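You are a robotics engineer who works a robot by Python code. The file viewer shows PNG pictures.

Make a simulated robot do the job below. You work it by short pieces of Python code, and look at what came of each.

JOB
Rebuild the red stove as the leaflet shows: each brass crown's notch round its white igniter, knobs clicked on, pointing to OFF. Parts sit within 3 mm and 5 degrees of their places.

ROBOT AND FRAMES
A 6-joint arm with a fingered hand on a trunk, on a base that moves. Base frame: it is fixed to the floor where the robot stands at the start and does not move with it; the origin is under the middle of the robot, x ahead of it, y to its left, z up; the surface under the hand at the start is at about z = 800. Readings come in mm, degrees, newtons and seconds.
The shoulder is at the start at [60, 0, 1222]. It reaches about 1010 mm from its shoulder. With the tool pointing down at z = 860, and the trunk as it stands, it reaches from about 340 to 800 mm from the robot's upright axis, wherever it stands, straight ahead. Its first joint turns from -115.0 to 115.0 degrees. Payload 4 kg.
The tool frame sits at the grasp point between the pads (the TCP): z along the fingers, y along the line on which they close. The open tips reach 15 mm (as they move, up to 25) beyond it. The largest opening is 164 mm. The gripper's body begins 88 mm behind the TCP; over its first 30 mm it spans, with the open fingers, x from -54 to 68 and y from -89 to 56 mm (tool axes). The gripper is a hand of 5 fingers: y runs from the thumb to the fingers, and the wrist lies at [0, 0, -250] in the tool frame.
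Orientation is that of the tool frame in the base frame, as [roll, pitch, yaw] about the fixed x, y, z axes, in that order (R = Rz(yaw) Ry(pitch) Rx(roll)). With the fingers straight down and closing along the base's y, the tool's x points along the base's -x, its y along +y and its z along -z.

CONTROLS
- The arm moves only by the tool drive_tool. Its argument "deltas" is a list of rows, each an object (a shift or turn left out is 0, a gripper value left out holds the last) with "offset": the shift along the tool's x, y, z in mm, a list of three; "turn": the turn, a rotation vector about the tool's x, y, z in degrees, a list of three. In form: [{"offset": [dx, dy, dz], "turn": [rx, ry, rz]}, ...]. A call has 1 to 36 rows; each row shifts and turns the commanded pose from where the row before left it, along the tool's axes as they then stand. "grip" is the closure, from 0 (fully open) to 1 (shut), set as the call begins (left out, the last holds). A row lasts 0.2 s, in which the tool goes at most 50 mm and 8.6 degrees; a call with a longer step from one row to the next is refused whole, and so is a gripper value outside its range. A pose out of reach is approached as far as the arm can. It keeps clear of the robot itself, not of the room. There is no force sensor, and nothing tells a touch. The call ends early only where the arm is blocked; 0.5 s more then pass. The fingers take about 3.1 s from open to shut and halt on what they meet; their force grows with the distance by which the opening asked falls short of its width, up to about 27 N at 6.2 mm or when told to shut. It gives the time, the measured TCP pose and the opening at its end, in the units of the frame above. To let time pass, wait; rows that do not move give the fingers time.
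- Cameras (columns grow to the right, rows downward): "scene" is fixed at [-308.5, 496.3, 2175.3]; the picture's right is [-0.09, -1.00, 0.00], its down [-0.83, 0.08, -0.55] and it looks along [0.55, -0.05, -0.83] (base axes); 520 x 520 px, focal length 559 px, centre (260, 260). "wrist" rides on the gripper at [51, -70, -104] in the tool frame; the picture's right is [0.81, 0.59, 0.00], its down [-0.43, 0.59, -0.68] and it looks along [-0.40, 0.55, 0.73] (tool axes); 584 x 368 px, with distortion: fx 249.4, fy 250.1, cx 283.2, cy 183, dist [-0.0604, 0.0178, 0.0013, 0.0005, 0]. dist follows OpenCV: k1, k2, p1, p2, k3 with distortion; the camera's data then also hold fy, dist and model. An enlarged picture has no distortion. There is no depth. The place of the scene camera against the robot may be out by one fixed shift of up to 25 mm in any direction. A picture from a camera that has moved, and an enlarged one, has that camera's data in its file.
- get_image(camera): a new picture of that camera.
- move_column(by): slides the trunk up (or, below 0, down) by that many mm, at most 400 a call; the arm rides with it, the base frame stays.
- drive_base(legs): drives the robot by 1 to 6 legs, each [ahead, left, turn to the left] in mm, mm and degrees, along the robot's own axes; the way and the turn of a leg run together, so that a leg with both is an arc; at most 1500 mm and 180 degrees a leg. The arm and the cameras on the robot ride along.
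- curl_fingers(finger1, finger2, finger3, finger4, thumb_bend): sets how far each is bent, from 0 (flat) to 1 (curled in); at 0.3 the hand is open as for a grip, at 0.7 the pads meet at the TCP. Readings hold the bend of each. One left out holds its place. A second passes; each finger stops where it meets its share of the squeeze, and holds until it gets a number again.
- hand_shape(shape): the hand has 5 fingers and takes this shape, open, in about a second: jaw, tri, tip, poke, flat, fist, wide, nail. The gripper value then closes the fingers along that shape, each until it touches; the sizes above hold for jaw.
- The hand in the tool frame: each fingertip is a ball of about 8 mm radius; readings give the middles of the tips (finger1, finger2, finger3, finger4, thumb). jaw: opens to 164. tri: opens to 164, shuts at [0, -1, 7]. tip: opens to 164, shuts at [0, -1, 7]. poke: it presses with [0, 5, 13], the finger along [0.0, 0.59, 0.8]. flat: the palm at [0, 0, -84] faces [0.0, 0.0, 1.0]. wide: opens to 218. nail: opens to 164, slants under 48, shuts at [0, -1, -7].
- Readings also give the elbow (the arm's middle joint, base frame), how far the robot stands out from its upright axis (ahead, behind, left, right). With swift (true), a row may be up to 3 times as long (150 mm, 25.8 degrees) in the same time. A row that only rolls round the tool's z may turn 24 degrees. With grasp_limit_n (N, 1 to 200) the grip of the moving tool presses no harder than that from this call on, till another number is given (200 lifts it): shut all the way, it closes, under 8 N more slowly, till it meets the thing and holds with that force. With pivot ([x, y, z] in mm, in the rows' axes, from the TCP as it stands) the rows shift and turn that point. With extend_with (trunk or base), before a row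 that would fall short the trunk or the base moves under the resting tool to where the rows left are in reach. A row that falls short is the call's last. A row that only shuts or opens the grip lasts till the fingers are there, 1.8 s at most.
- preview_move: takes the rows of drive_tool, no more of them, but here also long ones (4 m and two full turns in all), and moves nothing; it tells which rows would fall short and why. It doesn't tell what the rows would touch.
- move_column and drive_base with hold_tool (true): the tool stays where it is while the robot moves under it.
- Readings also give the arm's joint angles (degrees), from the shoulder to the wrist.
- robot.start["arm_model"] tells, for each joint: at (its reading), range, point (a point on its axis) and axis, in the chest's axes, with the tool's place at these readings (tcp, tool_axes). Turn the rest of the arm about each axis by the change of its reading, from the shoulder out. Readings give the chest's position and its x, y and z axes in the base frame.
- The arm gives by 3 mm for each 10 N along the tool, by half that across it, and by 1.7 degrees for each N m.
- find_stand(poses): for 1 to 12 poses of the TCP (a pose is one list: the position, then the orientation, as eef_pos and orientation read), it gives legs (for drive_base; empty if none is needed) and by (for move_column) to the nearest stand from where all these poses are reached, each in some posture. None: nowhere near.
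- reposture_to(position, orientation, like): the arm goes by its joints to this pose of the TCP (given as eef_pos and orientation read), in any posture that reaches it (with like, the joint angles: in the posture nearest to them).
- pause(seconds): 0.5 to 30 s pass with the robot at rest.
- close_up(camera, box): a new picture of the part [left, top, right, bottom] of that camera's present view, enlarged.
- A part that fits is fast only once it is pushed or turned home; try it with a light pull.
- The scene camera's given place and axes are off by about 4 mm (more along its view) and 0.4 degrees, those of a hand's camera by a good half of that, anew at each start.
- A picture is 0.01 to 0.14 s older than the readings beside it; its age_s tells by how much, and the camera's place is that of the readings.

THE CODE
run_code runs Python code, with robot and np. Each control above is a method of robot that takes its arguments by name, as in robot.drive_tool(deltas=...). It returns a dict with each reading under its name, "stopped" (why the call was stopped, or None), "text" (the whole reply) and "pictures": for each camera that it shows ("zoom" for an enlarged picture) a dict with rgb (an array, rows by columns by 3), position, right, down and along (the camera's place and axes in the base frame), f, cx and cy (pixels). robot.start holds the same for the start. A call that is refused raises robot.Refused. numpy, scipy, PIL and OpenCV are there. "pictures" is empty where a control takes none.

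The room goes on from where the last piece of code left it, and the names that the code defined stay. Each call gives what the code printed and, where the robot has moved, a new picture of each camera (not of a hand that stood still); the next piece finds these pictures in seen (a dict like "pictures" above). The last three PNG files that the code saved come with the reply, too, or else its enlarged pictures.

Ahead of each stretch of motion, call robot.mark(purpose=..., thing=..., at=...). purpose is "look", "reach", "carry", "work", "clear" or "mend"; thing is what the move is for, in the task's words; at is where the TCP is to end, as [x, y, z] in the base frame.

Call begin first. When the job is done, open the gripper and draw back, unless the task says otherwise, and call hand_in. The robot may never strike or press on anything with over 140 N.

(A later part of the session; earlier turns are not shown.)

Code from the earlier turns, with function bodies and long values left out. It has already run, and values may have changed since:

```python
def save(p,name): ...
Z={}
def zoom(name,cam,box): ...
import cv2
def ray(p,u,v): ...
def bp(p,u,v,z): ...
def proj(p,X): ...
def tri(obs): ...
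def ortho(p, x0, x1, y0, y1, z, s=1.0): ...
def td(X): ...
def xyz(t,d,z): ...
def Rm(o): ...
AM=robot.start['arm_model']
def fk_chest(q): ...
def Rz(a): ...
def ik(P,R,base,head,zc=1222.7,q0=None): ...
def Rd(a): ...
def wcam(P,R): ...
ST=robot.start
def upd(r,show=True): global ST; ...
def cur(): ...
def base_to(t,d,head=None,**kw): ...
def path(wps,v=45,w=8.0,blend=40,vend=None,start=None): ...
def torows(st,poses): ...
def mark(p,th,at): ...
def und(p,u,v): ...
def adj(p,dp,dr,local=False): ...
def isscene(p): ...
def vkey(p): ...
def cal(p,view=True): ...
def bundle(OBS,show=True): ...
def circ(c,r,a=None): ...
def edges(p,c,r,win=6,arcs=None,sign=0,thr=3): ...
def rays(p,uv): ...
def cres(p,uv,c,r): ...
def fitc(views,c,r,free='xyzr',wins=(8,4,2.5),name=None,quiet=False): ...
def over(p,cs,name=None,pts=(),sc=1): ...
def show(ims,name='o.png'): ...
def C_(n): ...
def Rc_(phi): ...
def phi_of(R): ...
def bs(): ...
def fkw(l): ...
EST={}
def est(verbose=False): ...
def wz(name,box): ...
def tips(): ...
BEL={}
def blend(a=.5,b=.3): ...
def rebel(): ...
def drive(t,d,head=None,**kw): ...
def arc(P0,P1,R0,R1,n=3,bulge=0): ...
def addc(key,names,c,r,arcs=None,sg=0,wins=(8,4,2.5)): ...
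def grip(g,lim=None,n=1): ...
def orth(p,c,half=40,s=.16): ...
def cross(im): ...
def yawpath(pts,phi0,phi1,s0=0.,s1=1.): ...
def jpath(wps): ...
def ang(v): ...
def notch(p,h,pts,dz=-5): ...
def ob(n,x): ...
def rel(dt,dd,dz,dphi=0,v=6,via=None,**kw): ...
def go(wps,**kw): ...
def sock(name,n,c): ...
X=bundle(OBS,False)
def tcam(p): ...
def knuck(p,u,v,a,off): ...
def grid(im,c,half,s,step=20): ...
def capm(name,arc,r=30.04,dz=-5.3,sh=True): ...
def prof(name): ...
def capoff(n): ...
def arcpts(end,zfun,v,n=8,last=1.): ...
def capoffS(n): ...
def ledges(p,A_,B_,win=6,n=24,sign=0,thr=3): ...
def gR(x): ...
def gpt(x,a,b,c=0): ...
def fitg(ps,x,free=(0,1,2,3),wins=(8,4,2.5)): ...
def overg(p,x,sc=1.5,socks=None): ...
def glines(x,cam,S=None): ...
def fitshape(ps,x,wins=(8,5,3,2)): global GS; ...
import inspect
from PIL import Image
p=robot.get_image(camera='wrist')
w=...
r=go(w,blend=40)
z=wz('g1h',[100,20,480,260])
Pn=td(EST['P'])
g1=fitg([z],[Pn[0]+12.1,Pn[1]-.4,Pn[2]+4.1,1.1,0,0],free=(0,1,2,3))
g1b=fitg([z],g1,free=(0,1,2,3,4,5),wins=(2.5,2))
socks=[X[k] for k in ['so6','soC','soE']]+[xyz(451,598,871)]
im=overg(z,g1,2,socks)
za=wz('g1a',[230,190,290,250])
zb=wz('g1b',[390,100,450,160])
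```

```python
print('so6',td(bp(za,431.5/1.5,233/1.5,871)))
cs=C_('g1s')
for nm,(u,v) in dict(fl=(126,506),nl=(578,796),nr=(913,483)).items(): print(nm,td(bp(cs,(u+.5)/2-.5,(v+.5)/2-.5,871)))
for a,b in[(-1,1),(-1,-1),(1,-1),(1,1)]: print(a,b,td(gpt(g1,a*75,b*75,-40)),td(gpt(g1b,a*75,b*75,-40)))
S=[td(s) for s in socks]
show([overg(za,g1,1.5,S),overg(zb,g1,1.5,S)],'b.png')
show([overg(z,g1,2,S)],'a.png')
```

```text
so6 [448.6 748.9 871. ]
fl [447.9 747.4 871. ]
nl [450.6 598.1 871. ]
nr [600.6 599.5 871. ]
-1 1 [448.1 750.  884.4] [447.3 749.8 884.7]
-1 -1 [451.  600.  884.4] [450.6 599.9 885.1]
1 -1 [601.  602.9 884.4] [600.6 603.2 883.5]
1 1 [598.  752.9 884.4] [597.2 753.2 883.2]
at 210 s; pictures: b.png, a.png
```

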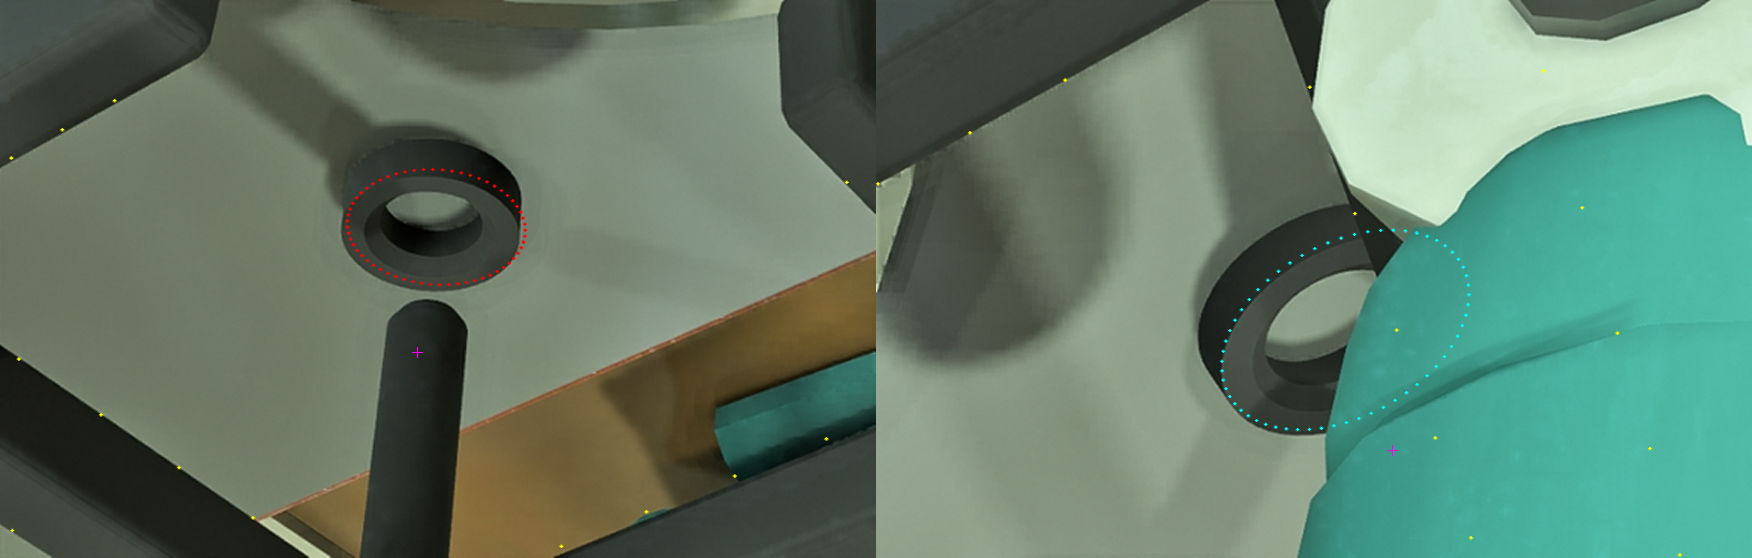

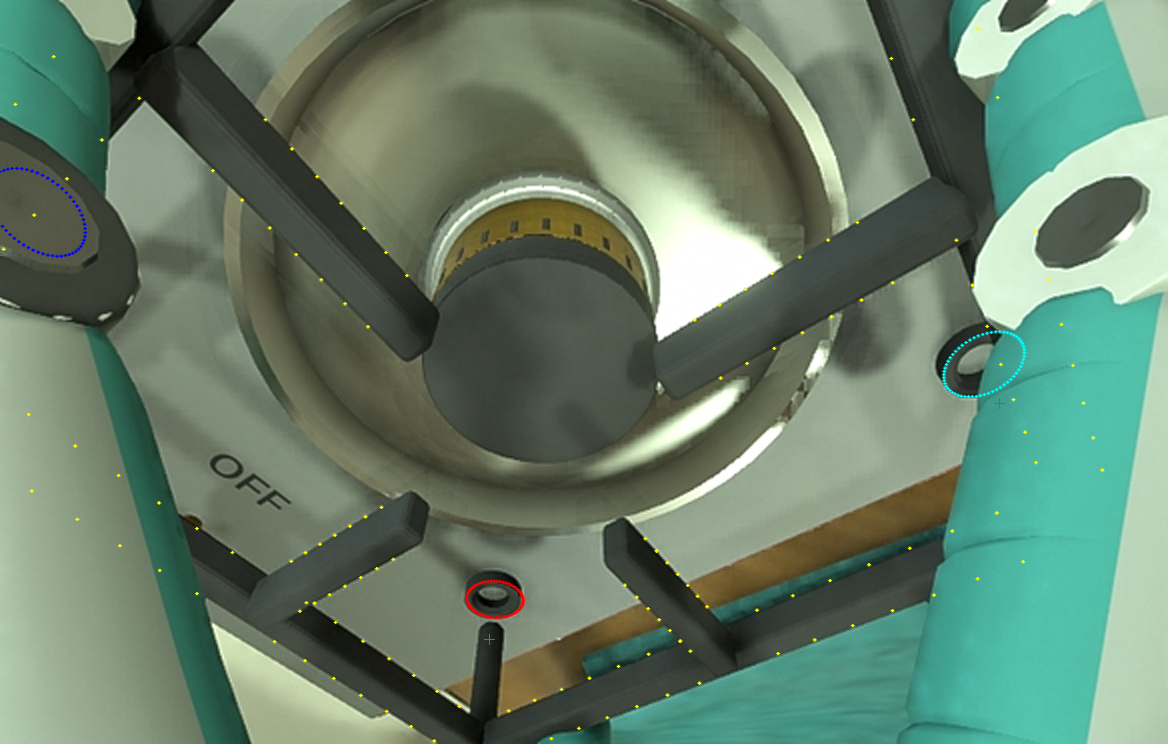

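```python
r=rel(.3,-1.9,-13.5,dphi=-.3,v=4,via=-3)
print(r['fingertips'])
z=wz('g1d',[100,20,480,260])
Pn=td(EST['P'])
g1=fitg([z],[Pn[0]+12.3,Pn[1]-.2,Pn[2]+4.1,.9,0,0],free=(0,1,2,3))
g1b=fitg([z],g1,free=(0,1,2,3,4,5),wins=(2.5,2))
za=wz('g1a',[230,190,290,250]);zs=zoom('g1s','scene',[320,130,410,220])
show([overg(z,g1,1.5,S),za['rgb']],'a.png')
show([overg(C_('g1s'),g1,2,[])],'c.png')
```

```text
t 211.1 stop None td [513.7 676.1 908.4] ori [-179.9, 0.0, -137.5] w 159.8 q [43.1, 57.4, 0.0, 70.7, 0.0, 51.8, -135.1] base [ 53.  136.1] 40.7
est [512.9 675.1 908.3] phi -125.0 tilt [0. 0.] | eef [0.8 1.  0.1] cam [-0.8 -0.4  0.1] fk [-0.  -0.3 -0.1]
  est-cmd [ 0.1  2.6 -0.2] [0.01, -0.0, 0.2]
[[85.0, -27.7, 5.9], [52.7, 73.2, 4.4], [-50.4, 73.1, 6.8], [-83.8, -27.8, 6.0], [-0.2, -96.4, 3.2]]
grate [525.14, 675.0, 912.27, 0.67, 0.0, 0.0] 146 0.06
grate [525.09, 675.11, 912.07, 0.76, -0.07, 0.29] 145 0.02
at 211 s; pictures: scene, wrist, a.png, c.png
```

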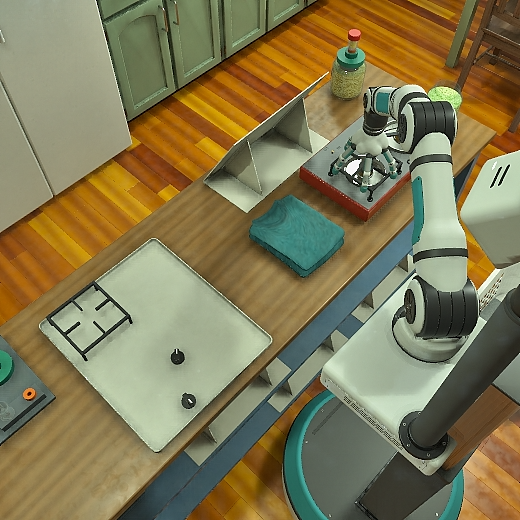

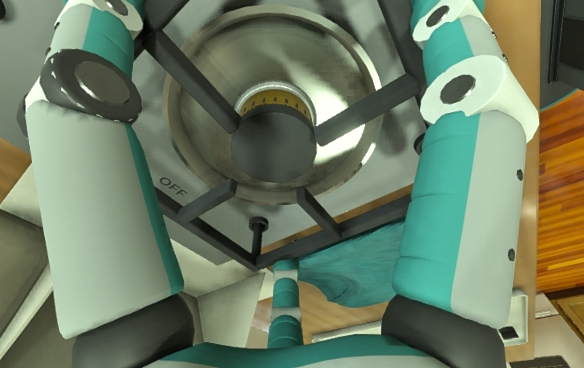

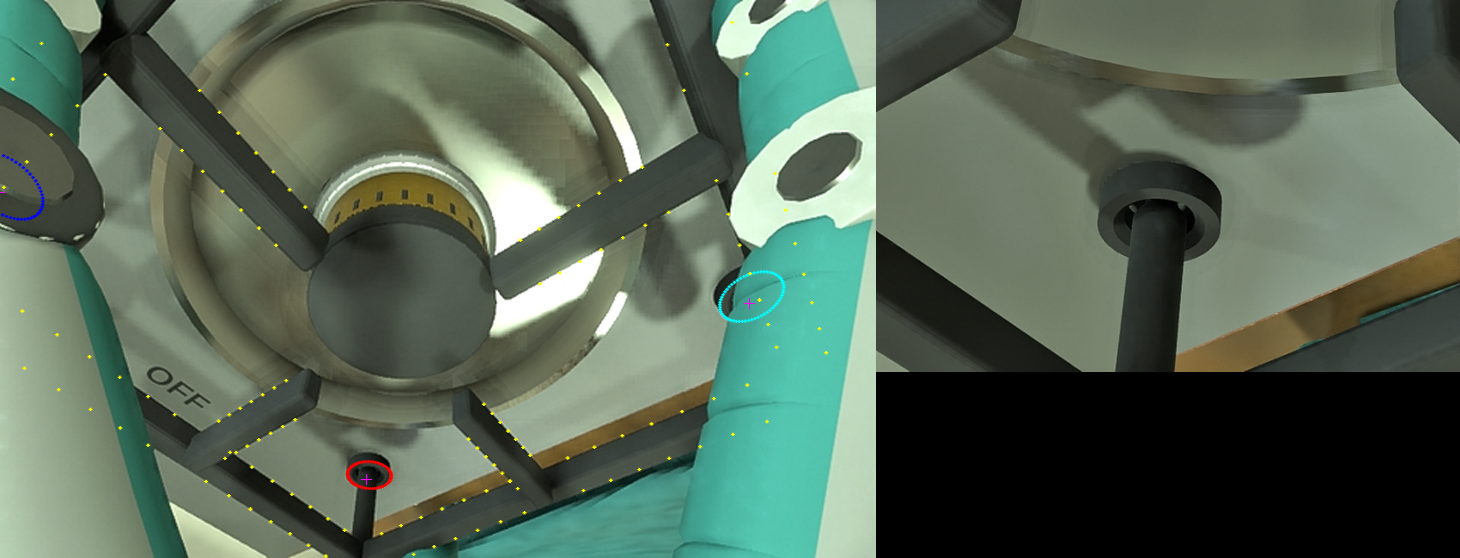

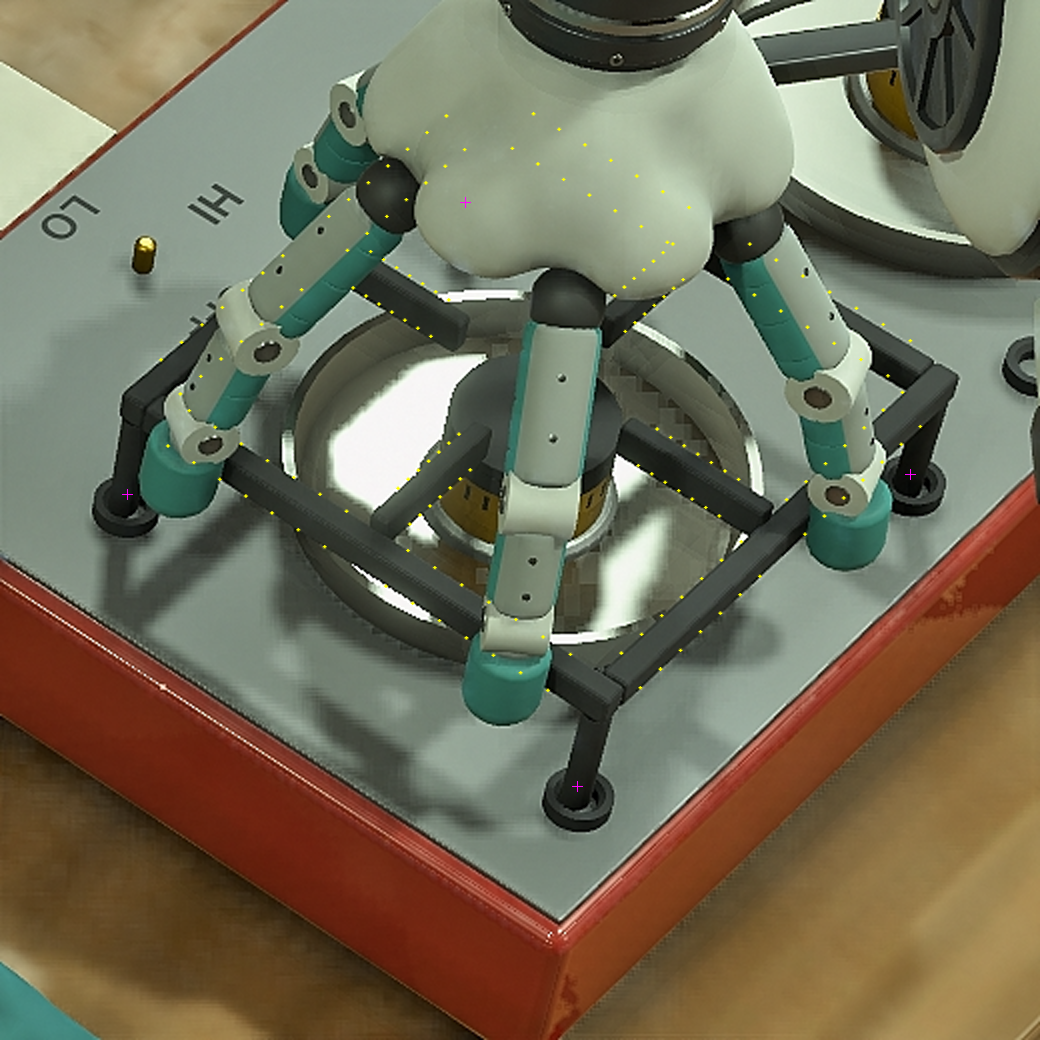

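```python
r=rel(-.2,-.3,-2.2,v=3)
z=wz('g1d',[100,20,480,260]);Pn=td(EST['P'])
g1=fitg([z],[Pn[0]+12.3,Pn[1]-.2,Pn[2]+4.1,.9,0,0],free=(0,1,2,3))
mark('clear','first grate',xyz(512.5,674.4,965))
r=grip(1-197/218)
z=wz('g1e',[100,20,480,260])
g1=fitg([z],g1,free=(0,1,2,3));g1b=fitg([z],g1,free=(0,1,2,3,4,5),wins=(2.5,2))
za=wz('g1a',[230,190,290,250]);zs=zoom('g1s','scene',[320,130,410,220])
show([overg(z,g1,1.5,S),za['rgb']],'a.png')
show([overg(C_('g1s'),g1,2,[])],'c.png')
```

```text
t 212.0 stop None td [513.  675.8 908. ] ori [-179.7, 0.1, -137.5] w 159.8 q [43.0, 57.4, 0.0, 70.9, -0.2, 51.4, -134.8] base [ 53.  136.1] 40.7
est [512.8 675.7 908. ] phi -125.06 tilt [0.3 0.1] | eef [ 0.3  0.1 -0. ] cam [-0.9 -1.3 -0.3] fk [0.3 0.6 0.2]
  est-cmd [0.2 3.5 1.7] [0.06, -0.29, 0.14]
grate [524.91, 675.68, 911.95, 0.73, 0.0, 0.0] 151 0.06
t 213.6 stop None td [511.7 675.2 906.8] ori [179.9, 0.0, -137.5] w 195.5 q [43.1, 57.7, 0.0, 70.5, 0.1, 51.8, -135.1] base [ 53.  136.1] 40.7
[0.17, 0.17, 0.17, 0.17, 0.03] [[100.6, -33.2, -3.4], [63.7, 86.3, -3.5], [-62.6, 85.7, -4.0], [-101.8, -32.6, -4.8], [0.0, -107.1, -5.5]]
est [512.2 675.5 906.5] phi -125.05 tilt [-0.2 -0. ] | eef [-0.5 -0.3  0.3] cam [-1.4 -0.8 -0.9] fk [1.  0.5 0.3]
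grate [524.71, 675.39, 912.01, 0.81, 0.0, 0.0] 167 0.09
grate [524.7, 675.36, 912.11, 0.75, -0.03, -0.18] 167 0.05
at 214 s; pictures: scene, wrist, a.png, c.png
```

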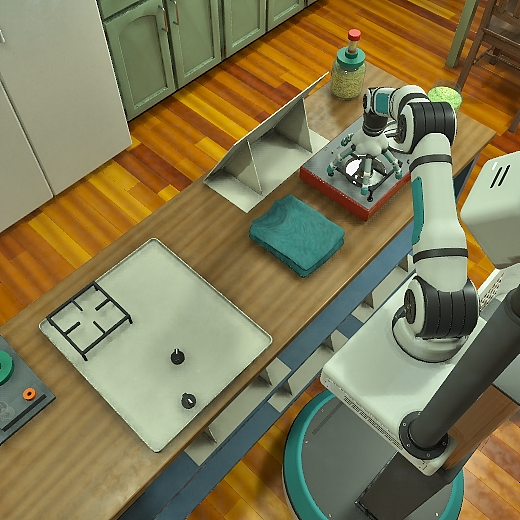

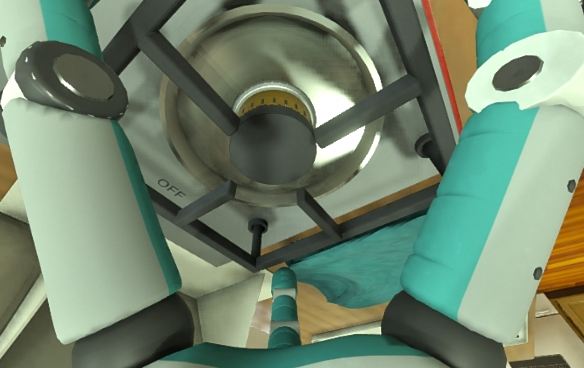

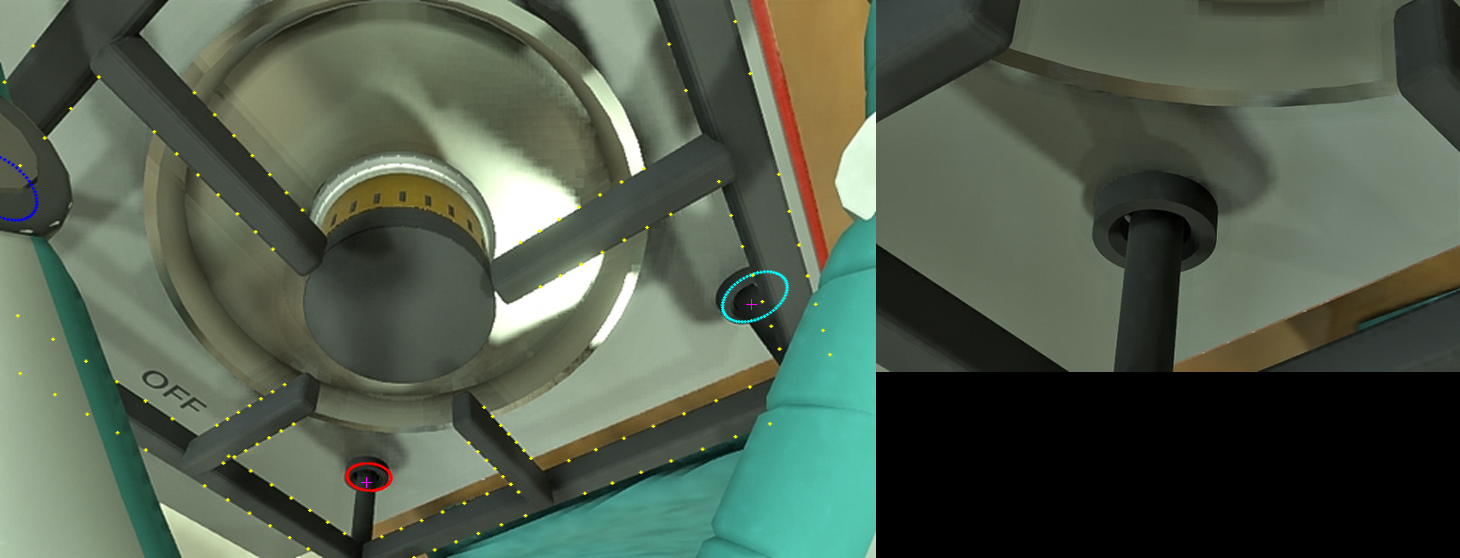

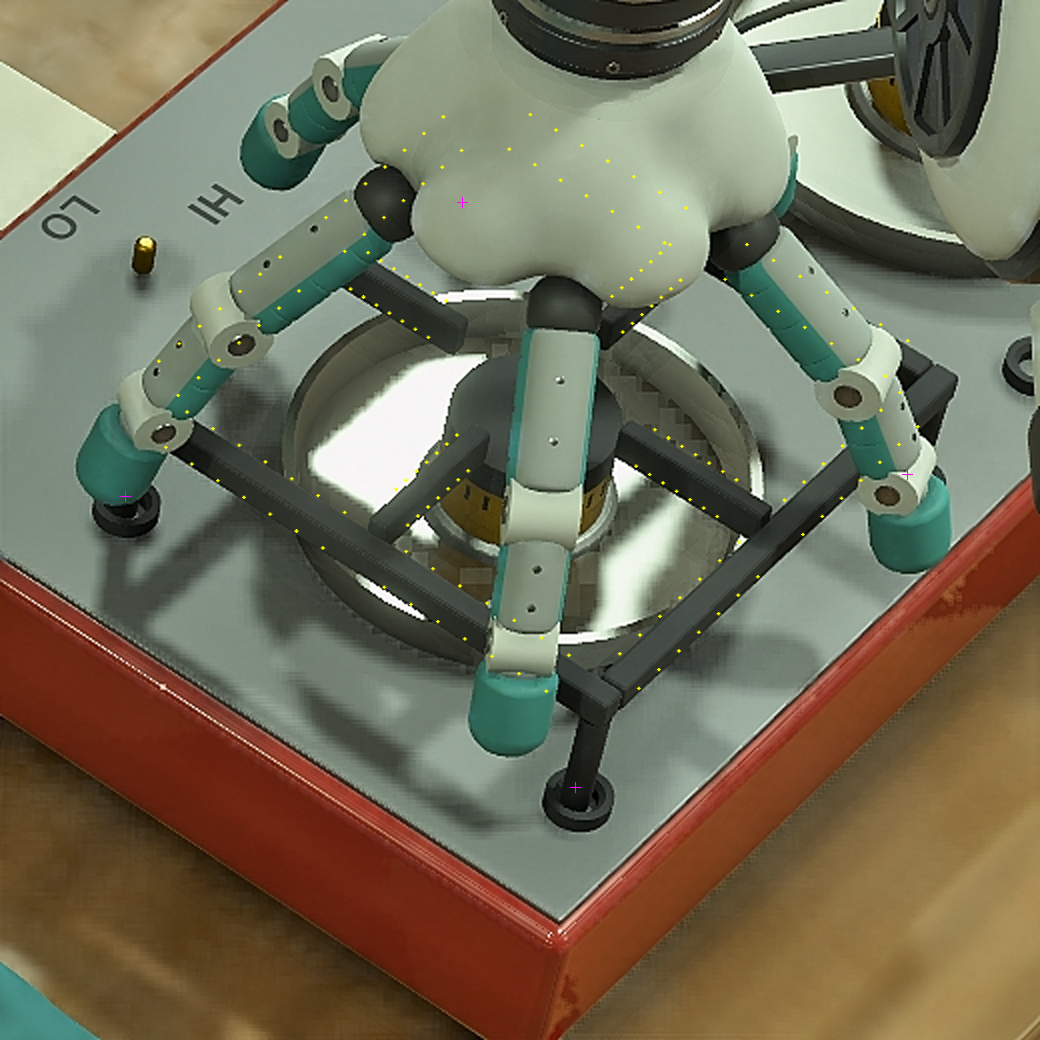

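```python
blend(.5)
b0=td(np.r_[ST['robot x, y, heading'][:2],0]);print(b0)
Pn=td(BEL['P'])
mark('clear','first grate',xyz(Pn[0],Pn[1],950))
r=go([(xyz(Pn[0],Pn[1],925),BEL['R'],14),(xyz(Pn[0]-5,Pn[1],952),BEL['R'],22)],blend=15)
mark('reach','second grate',xyz(-378.6,901,844.5))
w=yawpath([(420,680,960,36),(130,725,955,46),(-100,850,925,40),(-165.6,898,895,22)],-125,-125.2)
r=go(w,blend=60)
r=drive(-160,136,40.7);blend(.5)
z=wz('g2h',[100,20,480,260])
g2=fitg([z],[-369.4,901,849.7,0,0,0],free=(0,1,3),wins=(14,8,4,2.5))
g2b=fitg([z],g2,free=(0,1,2,3),wins=(4,2.5))
show([overg(z,g2,2)],'a.png')
```

```text
[ 53.  136.1   0. ]
t 214.7 stop None td [506.1 674.1 952.1] ori [180.0, 0.0, -137.5] w 198.1 q [42.9, 52.4, 0.0, 72.9, 0.1, 54.7, -134.8] base [ 53.  136.1] 40.7
est [506.9 673.6 952.4] phi -125.06 tilt [-0.1 -0. ] | eef [-0.8  0.6 -0.3] cam [-0.7 -1.  -1.1] fk [0.7 0.2 0.7]
  est-cmd [-0.5 -0.3  0.4] [0.0, 0.06, 0.09]
t 220.2 stop None td [-166.6  896.8  893.3] ori [180.0, -0.1, -137.5] w 198.1 q [-18.3, 72.7, 0.0, 43.4, 0.1, 63.7, -73.7] base [ 53.  136.1] 40.7
est [-167.5  896.5  894.2] phi -125.05 tilt [-0.1 -0. ] | eef [ 0.9  0.2 -0.9] cam [-0.   0.5 -1. ] fk [-0.5 -0.4  1. ]
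  est-cmd [-1.9 -1.5 -0.8] [-0.01, 0.06, 0.15]
t 222.3 stop None td [-379.8  896.1  894.6] ori [-180.0, 0.1, -137.3] w 198.1 q [-18.3, 72.7, 0.0, 43.4, 0.1, 63.7, -73.7] base [-157.9  137.4] 40.7
est [-380.2  895.6  894. ] phi -124.85 tilt [-0.   0.1] | eef [0.3 0.5 0.6] cam [-1.  -0.7 -1.4] fk [0.4 0.1 0.4]
  est-cmd [-3.7 -3.7 -1. ]
grate [-369.72, 901.0, 849.7, 0.19, 0.0, 0.0] 238 0.09
grate [-369.72, 901.0, 849.7, 0.19, 0.0, 0.0] 238 0.09
at 222 s; pictures: scene, wrist, a.png
```

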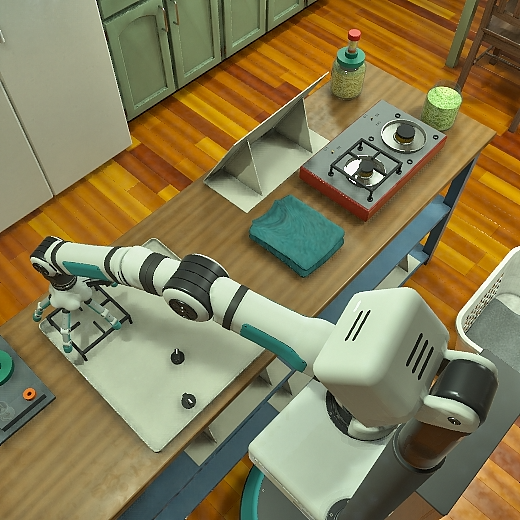

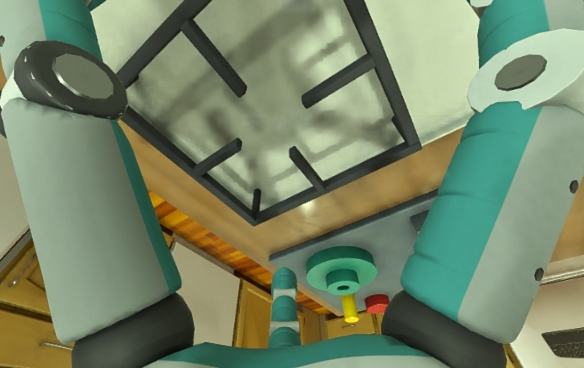

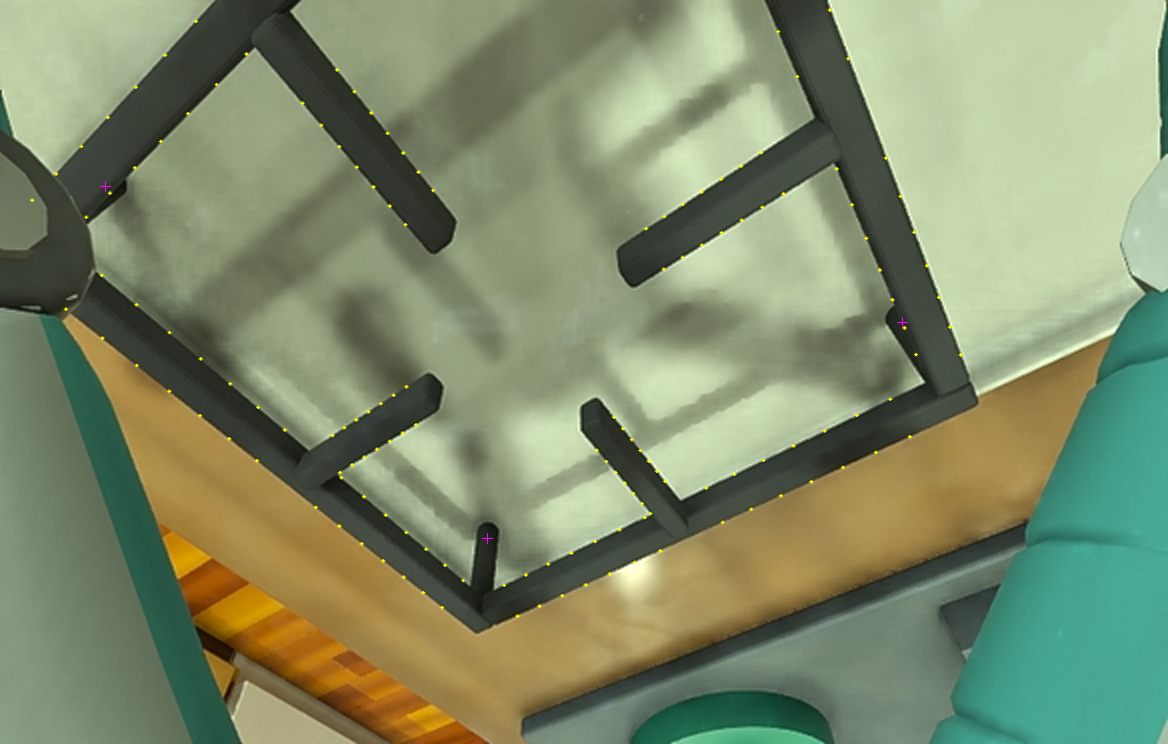

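```python
zoom('bk5','scene',[430,230,520,400]);zoom('L5','scene',[315,125,415,225])
r=go([(BEL['P']+xyz(.5,5.4,-18),Rz(-.9)@BEL['R'],14),(BEL['P']+xyz(.5,5.4,-49.5),Rz(-.9)@BEL['R'],10)],blend=15)
z=wz('g2i',[100,20,480,260])
g2=fitg([z],g2,free=(0,1,2,3),wins=(8,4,2.5))
print('offset',(g2[:3]-td(EST['P'])).round(1))
show([overg(z,g2,1.5)],'a.png');show([Z['bk5']['rgb'],Z['L5']['rgb']],'b.png')
```

```text
t 223.8 stop None td [-378.5  902.2  844. ] ori [-179.9, -0.2, -138.2] w 198.1 q [-18.1, 81.0, 0.0, 35.0, 0.0, 64.1, -73.0] base [-157.9  137.4] 40.7
est [-378.5  901.6  843.8] phi -125.73 tilt [ 0.1 -0.2] | eef [-0.   0.6  0.2] cam [-0.6 -0.4 -0.4] fk [ 0.3 -0.1  0.1]
  est-cmd [-0.6 -1.3 -1.2] [-0.25, -0.08, 0.26]
grate [-369.29, 900.65, 849.68, 0.16, 0.0, 0.0] 196 0.07
offset [ 9.2 -0.9  5.9]
at 224 s; pictures: scene, wrist, a.png, b.png
```

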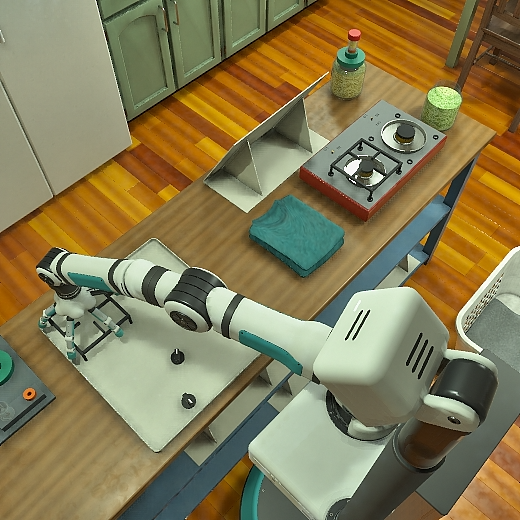

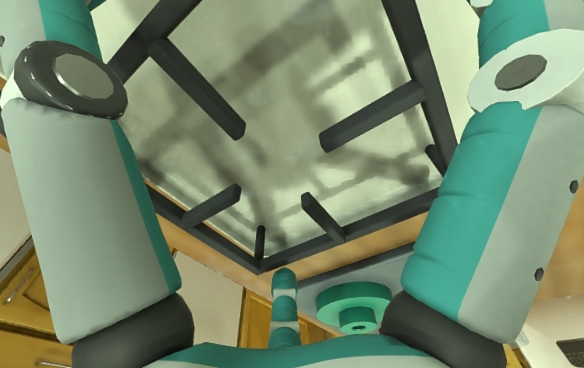

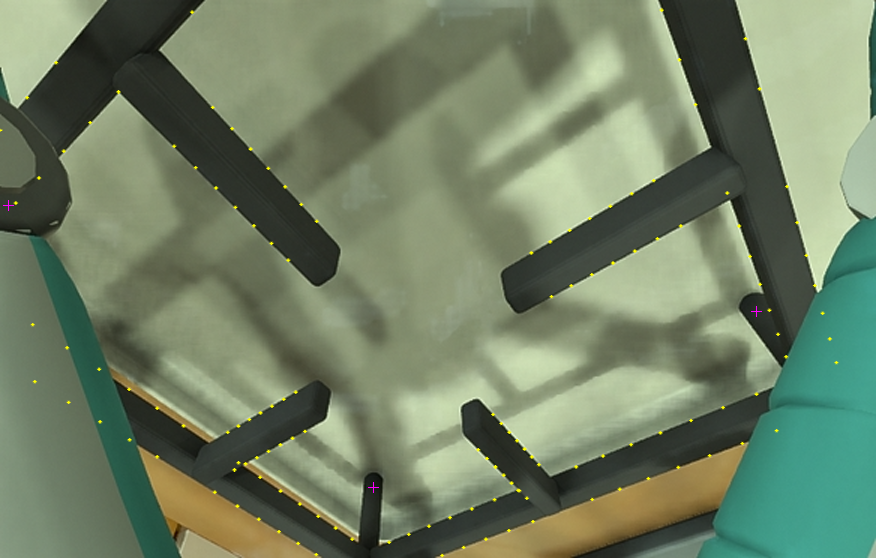

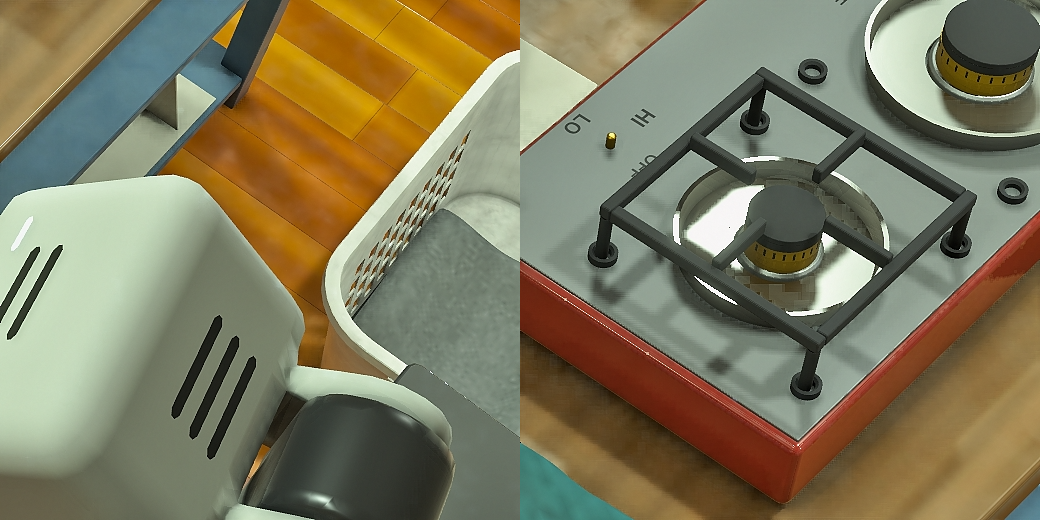

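```python
zoom('bk6','scene',[380,300,520,520])
r=grip(1-140/218,22)
z=wz('g2j',[100,20,480,260]);g2=fitg([z],g2,free=(0,1,2,3),wins=(8,4,2.5));print('offset',(g2[:3]-td(EST['P'])).round(1),r['width'])
mark('carry','second grate',xyz(723,677,907))
r=rel(0,-2,32,v=7)
print(r['fingertips'])
z=wz('g2k',[100,20,480,260]);Pn=td(EST['P'])
g2=fitg([z],[Pn[0]+11,Pn[1]-.5,Pn[2]+4.5,.2,0,0],free=(0,1,2,3),wins=(8,4,2.5));g2b=fitg([z],g2,free=(0,1,2,3,4,5),wins=(2.5,2));print('offset',(g2[:3]-td(EST['P'])).round(1))
show([overg(z,g2,1.5)],'a.png');show([Z['bk6']['rgb']],'b.png')
```

```text
t 225.3 stop None td [-379.8  903.1  845.2] ori [179.9, -0.2, -138.3] w 163.6 q [-18.1, 81.1, 0.0, 34.6, 0.2, 64.3, -72.9] base [-158.   137.4] 40.7
[0.3, 0.31, 0.31, 0.32, 0.23] [[85.9, -26.7, 5.2], [47.5, 74.2, 5.6], [-47.8, 73.4, 5.7], [-81.5, -25.4, 7.8], [-0.6, -94.6, 2.9]]
est [-380.1  902.7  845.2] phi -125.87 tilt [-0.1 -0.2] | eef [0.3 0.5 0. ] cam [-0.9  0.1 -0.5] fk [ 0.3 -0.3  0.2]
grate [-369.56, 901.21, 849.44, 0.1, 0.0, 0.0] 167 0.08
offset [10.6 -1.5  4.3] 163.6
t 227.0 stop None td [-379.5  899.1  876. ] ori [-180.0, -0.2, -138.2] w 159.1 q [-18.2, 75.8, 0.0, 40.1, 0.1, 64.1, -72.9] base [-157.9  137.4] 40.7
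est [-380.   899.2  876.2] phi -125.73 tilt [-0.  -0.2] | eef [ 0.5 -0.1 -0.2] cam [-1.6  0.2 -0. ] fk [ 0.5 -0.1  0.1]
  est-cmd [-2.1 -1.6 -0.8] [-0.21, 0.01, 0.26]
[[85.9, -28.0, 5.4], [49.2, 72.9, 6.6], [-48.4, 72.1, 6.1], [-82.1, -26.2, 7.3], [0.4, -97.2, 1.5]]
grate [-367.59, 897.74, 879.75, 0.54, 0.0, 0.0] 158 0.12
grate [-367.44, 897.54, 880.19, 0.39, -0.03, -0.5] 158 0.01
offset [12.4 -1.5  3.6]
at 227 s; pictures: scene, wrist, a.png, b.png
```

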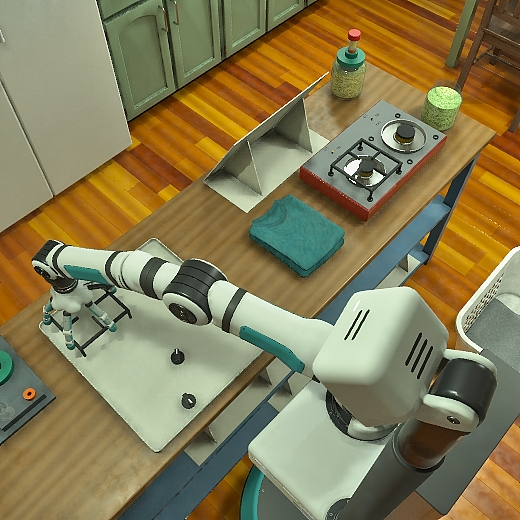

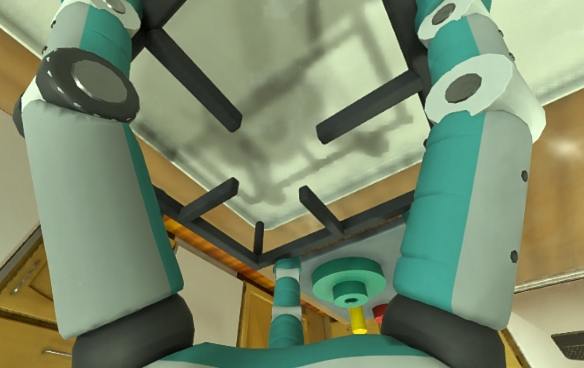

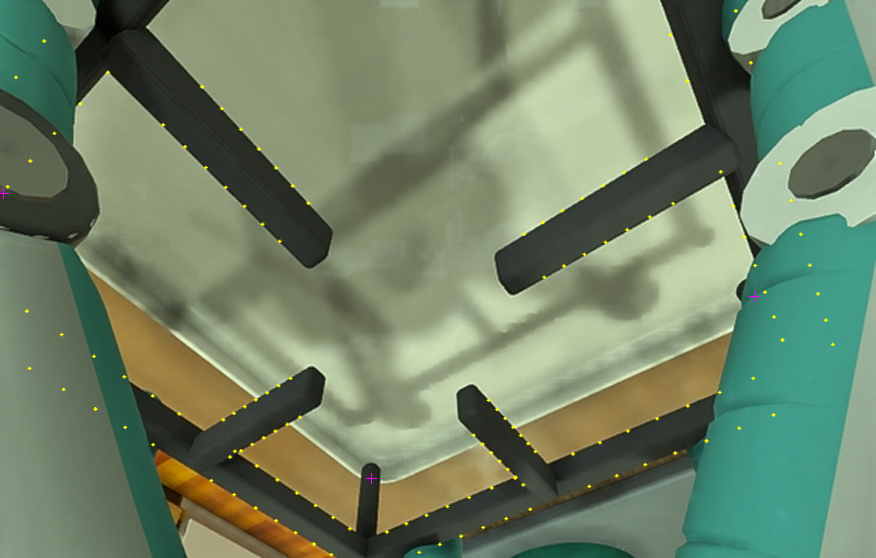

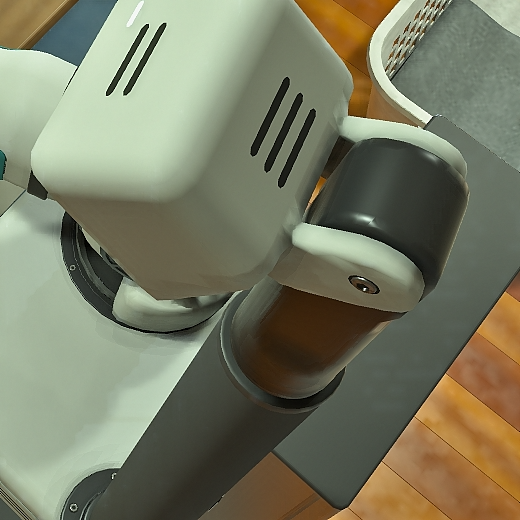

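```python
for k in ['f2','v21bk','v23bk','bk5']:
    p=Z[k];print(k,p['rgb'].shape,td(np.array(p['position'])),td(np.array(p['along'])*100),p['f'])
show([cv2.resize(Z[k]['rgb'].astype('uint8'),None,fx=1.5,fy=1.5,interpolation=cv2.INTER_CUBIC) for k in ['v21bk','v23bk']],'a.png')
show([cv2.resize(Z[k]['rgb'].astype('uint8'),None,fx=1.5,fy=1.5,interpolation=cv2.INTER_CUBIC) for k in ['f2','bk5']],'b.png')
```

```text
f2 (520, 520, 3) [-576.1   98.2 2175.3] [ 40.3  37.7 -83.4] 1320.9
v21bk (372, 584, 3) [-489.4  540.   969.7] [ 63.5  23.7 -73.5] 983.7
v23bk (372, 584, 3) [-493.5  543.5  926.2] [ 63.5  23.7 -73.5] 805.9
bk5 (520, 520, 3) [-576.1   98.2 2175.3] [ 40.3  37.7 -83.4] 1709.4
at 227 s; pictures: a.png, b.png
```

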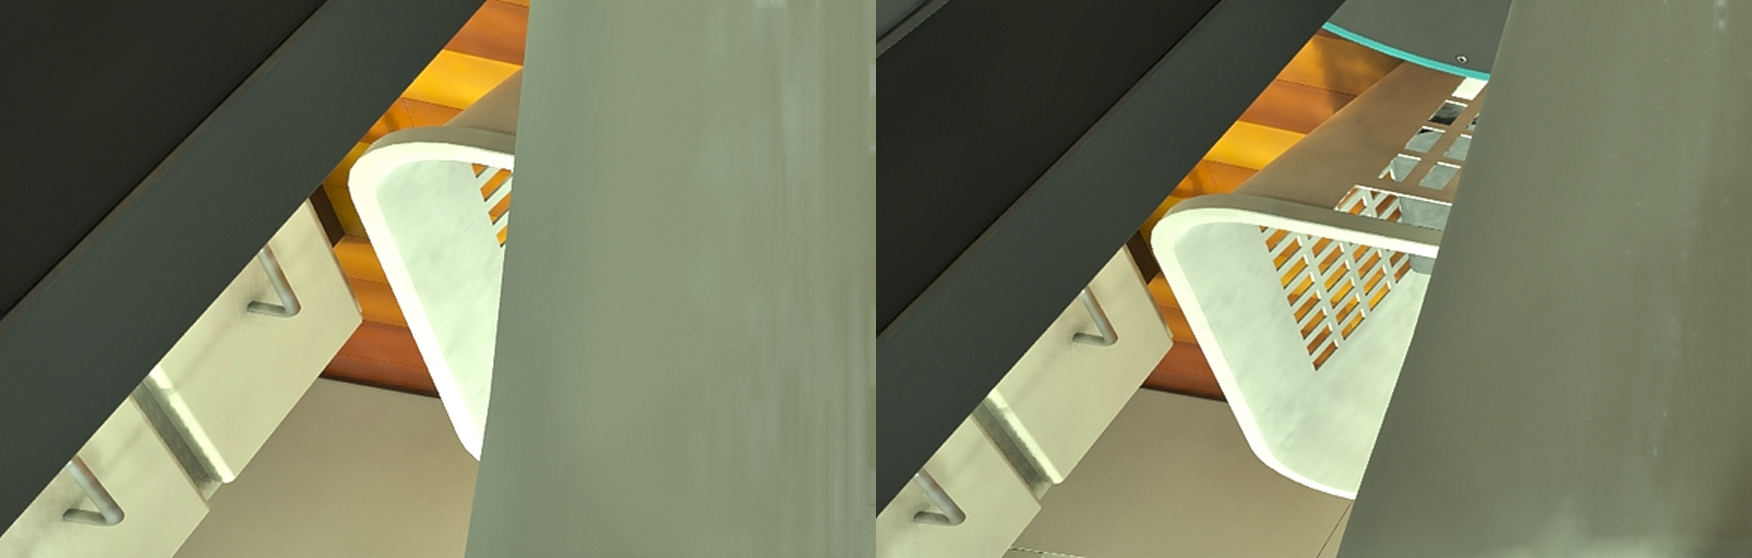

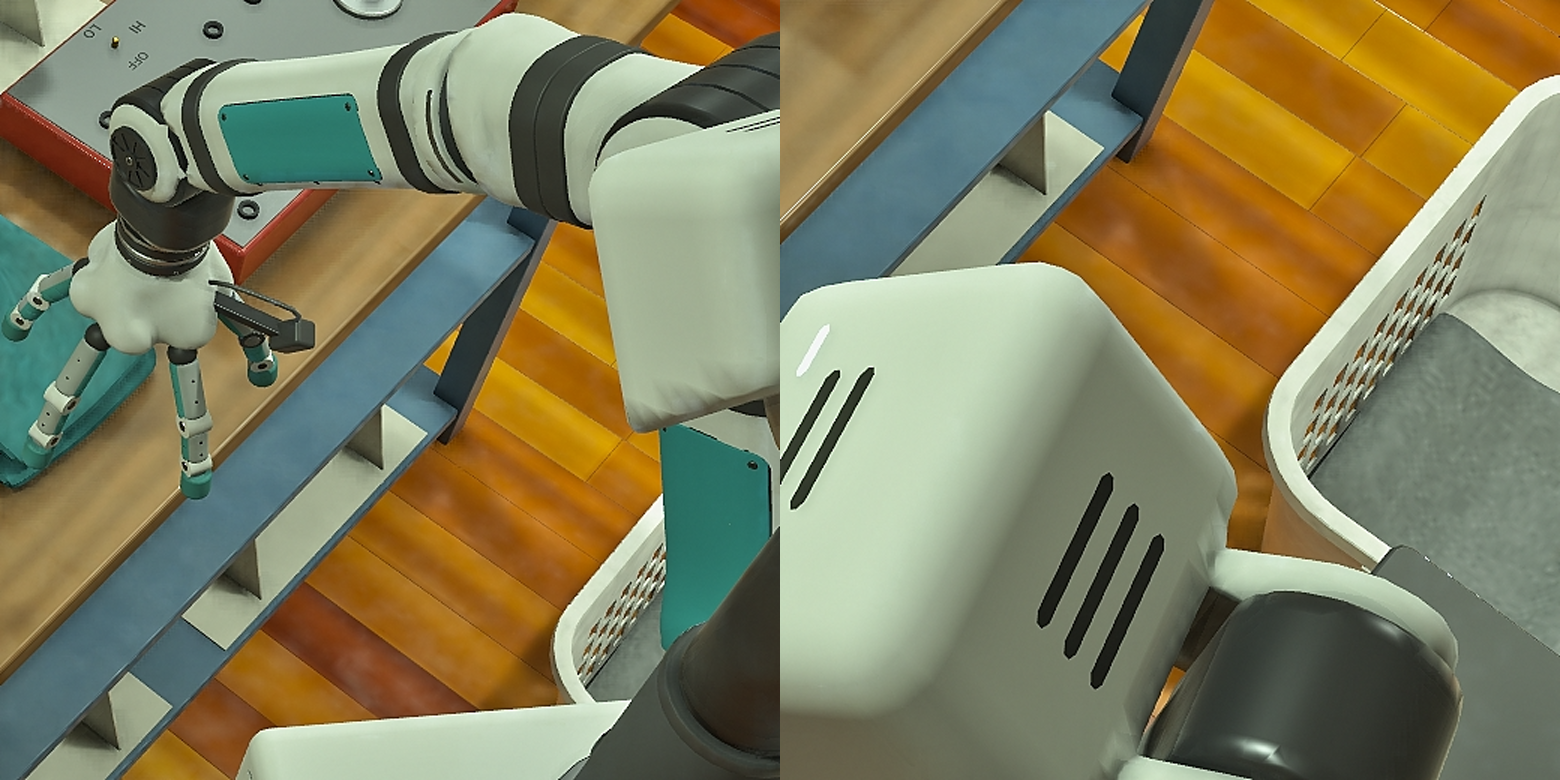

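```python
import matplotlib
matplotlib.use('Agg')
import matplotlib.pyplot as plt
A_=np.array([(1320,492),(1275,472),(1250,445),(1160,270),(1152,245),(1160,222),(1185,210),(1215,208),(1300,218),(1440,243)],float);A_[:,0]-=876;A_/=1.5
B_=np.array([(1558,76),(1530,88),(1420,215),(1285,378),(1268,410),(1268,445),(1295,487),(1375,552)],float);B_[:,0]-=780;B_/=1.5
for zz in [250,300,350,400]:
    print(zz);print(np.array([td(bp(cal(Z['v23bk']),u,v,zz))[:2] for u,v in A_]).round().tolist());print(np.array([td(bp(C_('bk5'),u,v,zz))[:2] for u,v in B_]).round().tolist())
```

```text
Traceback (most recent call last):
  File "code108", line 1, in <module>
    import matplotlib
ModuleNotFoundError: No module named 'matplotlib'
at 227 s; pictures: none, as the robot has not moved
```

```python
A_=np.array([(1320,492),(1275,472),(1250,445),(1160,270),(1152,245),(1160,222),(1185,210),(1215,208),(1300,218),(1440,243)],float);A_[:,0]-=876;A_/=1.5
B_=np.array([(1558,76),(1530,88),(1420,215),(1285,378),(1268,410),(1268,445),(1295,487),(1375,552)],float);B_[:,0]-=780;B_/=1.5
for zz in [250,300,350,400,500]:
    print(zz);print(np.array([td(bp(Z['v23bk'],u,v,zz))[:2] for u,v in A_]).round().tolist());print(np.array([td(bp(C_('bk5'),u,v,zz))[:2] for u,v in B_]).round().tolist())
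```

```text
250
[[1237.0, -109.0], [1199.0, -149.0], [1136.0, -162.0], [782.0, -167.0], [740.0, -164.0], [697.0, -147.0], [669.0, -122.0], [657.0, -96.0], [647.0, -28.0], [644.0, 85.0]]
[[1166.0, 230.0], [1136.0, 242.0], [947.0, 243.0], [724.0, 241.0], [688.0, 235.0], [660.0, 217.0], [642.0, 180.0], [637.0, 101.0]]
300
[[1109.0, -61.0], [1074.0, -98.0], [1015.0, -110.0], [688.0, -115.0], [649.0, -111.0], [609.0, -96.0], [583.0, -73.0], [572.0, -49.0], [562.0, 14.0], [560.0, 119.0]]
[[1121.0, 227.0], [1092.0, 238.0], [907.0, 239.0], [691.0, 237.0], [655.0, 231.0], [628.0, 214.0], [611.0, 177.0], [605.0, 101.0]]
350
[[981.0, -12.0], [949.0, -46.0], [895.0, -58.0], [594.0, -62.0], [557.0, -59.0], [521.0, -45.0], [497.0, -23.0], [487.0, -1.0], [478.0, 57.0], [476.0, 153.0]]
[[1075.0, 223.0], [1047.0, 234.0], [867.0, 235.0], [657.0, 233.0], [623.0, 227.0], [596.0, 210.0], [579.0, 175.0], [574.0, 101.0]]
400
[[853.0, 36.0], [823.0, 5.0], [774.0, -5.0], [499.0, -9.0], [466.0, -7.0], [433.0, 6.0], [411.0, 26.0], [402.0, 46.0], [394.0, 99.0], [392.0, 187.0]]
[[1030.0, 219.0], [1003.0, 230.0], [828.0, 231.0], [623.0, 229.0], [590.0, 224.0], [564.0, 207.0], [547.0, 173.0], [542.0, 101.0]]
500
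[[597.0, 132.0], [573.0, 107.0], [534.0, 99.0], [311.0, 96.0], [284.0, 98.0], [257.0, 108.0], [239.0, 124.0], [231.0, 140.0], [225.0, 183.0], [223.0, 255.0]]
[[939.0, 212.0], [913.0, 222.0], [748.0, 223.0], [555.0, 221.0], [524.0, 216.0], [499.0, 201.0], [484.0, 168.0], [479.0, 100.0]]
at 227 s; pictures: none, as the robot has not moved
```

```python
print(AM['range'])
for (bt,bd,h) in [(280,146,40.7),(280,146,28),(285,148,22),(290,150,28)]:
    B=xyz(bt,bd,0)[:2];print(bt,bd,h)
    for nm,(t,d,zz,ph) in dict(gR=(723,677,907,-125),sR=(733.1,805.7,885,-110),sRh=(733.1,805.7,930,-110),sL=(523,802.4,885,-110),A=(-276.7,657.5,822,-40),B=(-336.3,550.3,822,-40)).items():
        q,e=ik(xyz(t,d,zz),Rc_(ph),B,h);print('  ',nm,q.round(1),round(e,1))
```

```text
[[-112.0, 112.0], [-18.0, 155.0], [0.0, 0.0], [2.0, 147.0], [-164.0, 164.0], [-81.0, 81.0], [-172.0, 172.0]]
280 146 40.7
   gR [  42.1   55.6    0.    74.9   -0.1   49.5 -133.9] 0.0
   sR [  36.    83.5    0.    24.7   -0.1   71.8 -142.8] 0.0
   sRh [  36.    77.7    0.    29.2   -0.1   73.1 -142.8] 0.0
   sL [  21.1   57.8    0.    74.6   -0.1   47.7 -127.8] 0.0
   A [ -51.9   79.7    0.    41.6   -0.    58.8 -125. ] 0.0
   B [ -61.7   76.9    0.    47.3    0.    56.  -115.2] 0.0
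280 146 28
   gR [  28.5   54.6    0.    76.9   -0.1   48.5 -132.9] 0.0
   sR [  22.4   80.2    0.    31.1   -0.1   68.7 -141.9] 0.0
   sRh [  22.4   75.     0.    34.4   -0.1   70.6 -141.9] 0.0
   sL [   7.2   57.4    0.    75.4   -0.1   47.3 -126.7] 0.0
   A [ -65.1   83.5    0.    34.2    0.    62.4 -124.5] 0.0
   B [ -74.7   80.2    0.    40.7    0.    59.2 -114.8] 0.0
285 148 22
   gR [  21.8   53.6    0.    78.9   -0.1   47.5 -132.2] 0.0
   sR [  15.7   77.5    0.    36.2   -0.1   66.3 -141.2] 0.0
   sRh [  15.7   72.6    0.    38.9   -0.1   68.5 -141.2] 0.0
   sL [   0.3   56.9    0.    76.4   -0.1   46.7 -125.8] 0.0
   A [ -71.6   87.6    0.    26.4    0.    66.2 -124. ] 0.0
   B [ -81.1   83.4    0.    34.4    0.1   62.3 -114.4] 0.0
290 150 28
   gR [  28.    53.2    0.    79.6   -0.1   47.2 -132.5] 0.0
   sR [  22.    76.5    0.    38.    -0.1   65.4 -141.5] 0.0
   sRh [  22.    71.7    0.    40.6   -0.1   67.7 -141.5] 0.0
   sL [   6.5   56.4    0.    77.4   -0.1   46.3 -126. ] 0.0
   A [ -65.8   85.9    0.    29.6    0.    64.6 -123.7] 0.0
   B [ -75.4   82.4    0.    36.3    0.    61.3 -114.2] 0.0
at 227 s; pictures: none, as the robot has not moved
```

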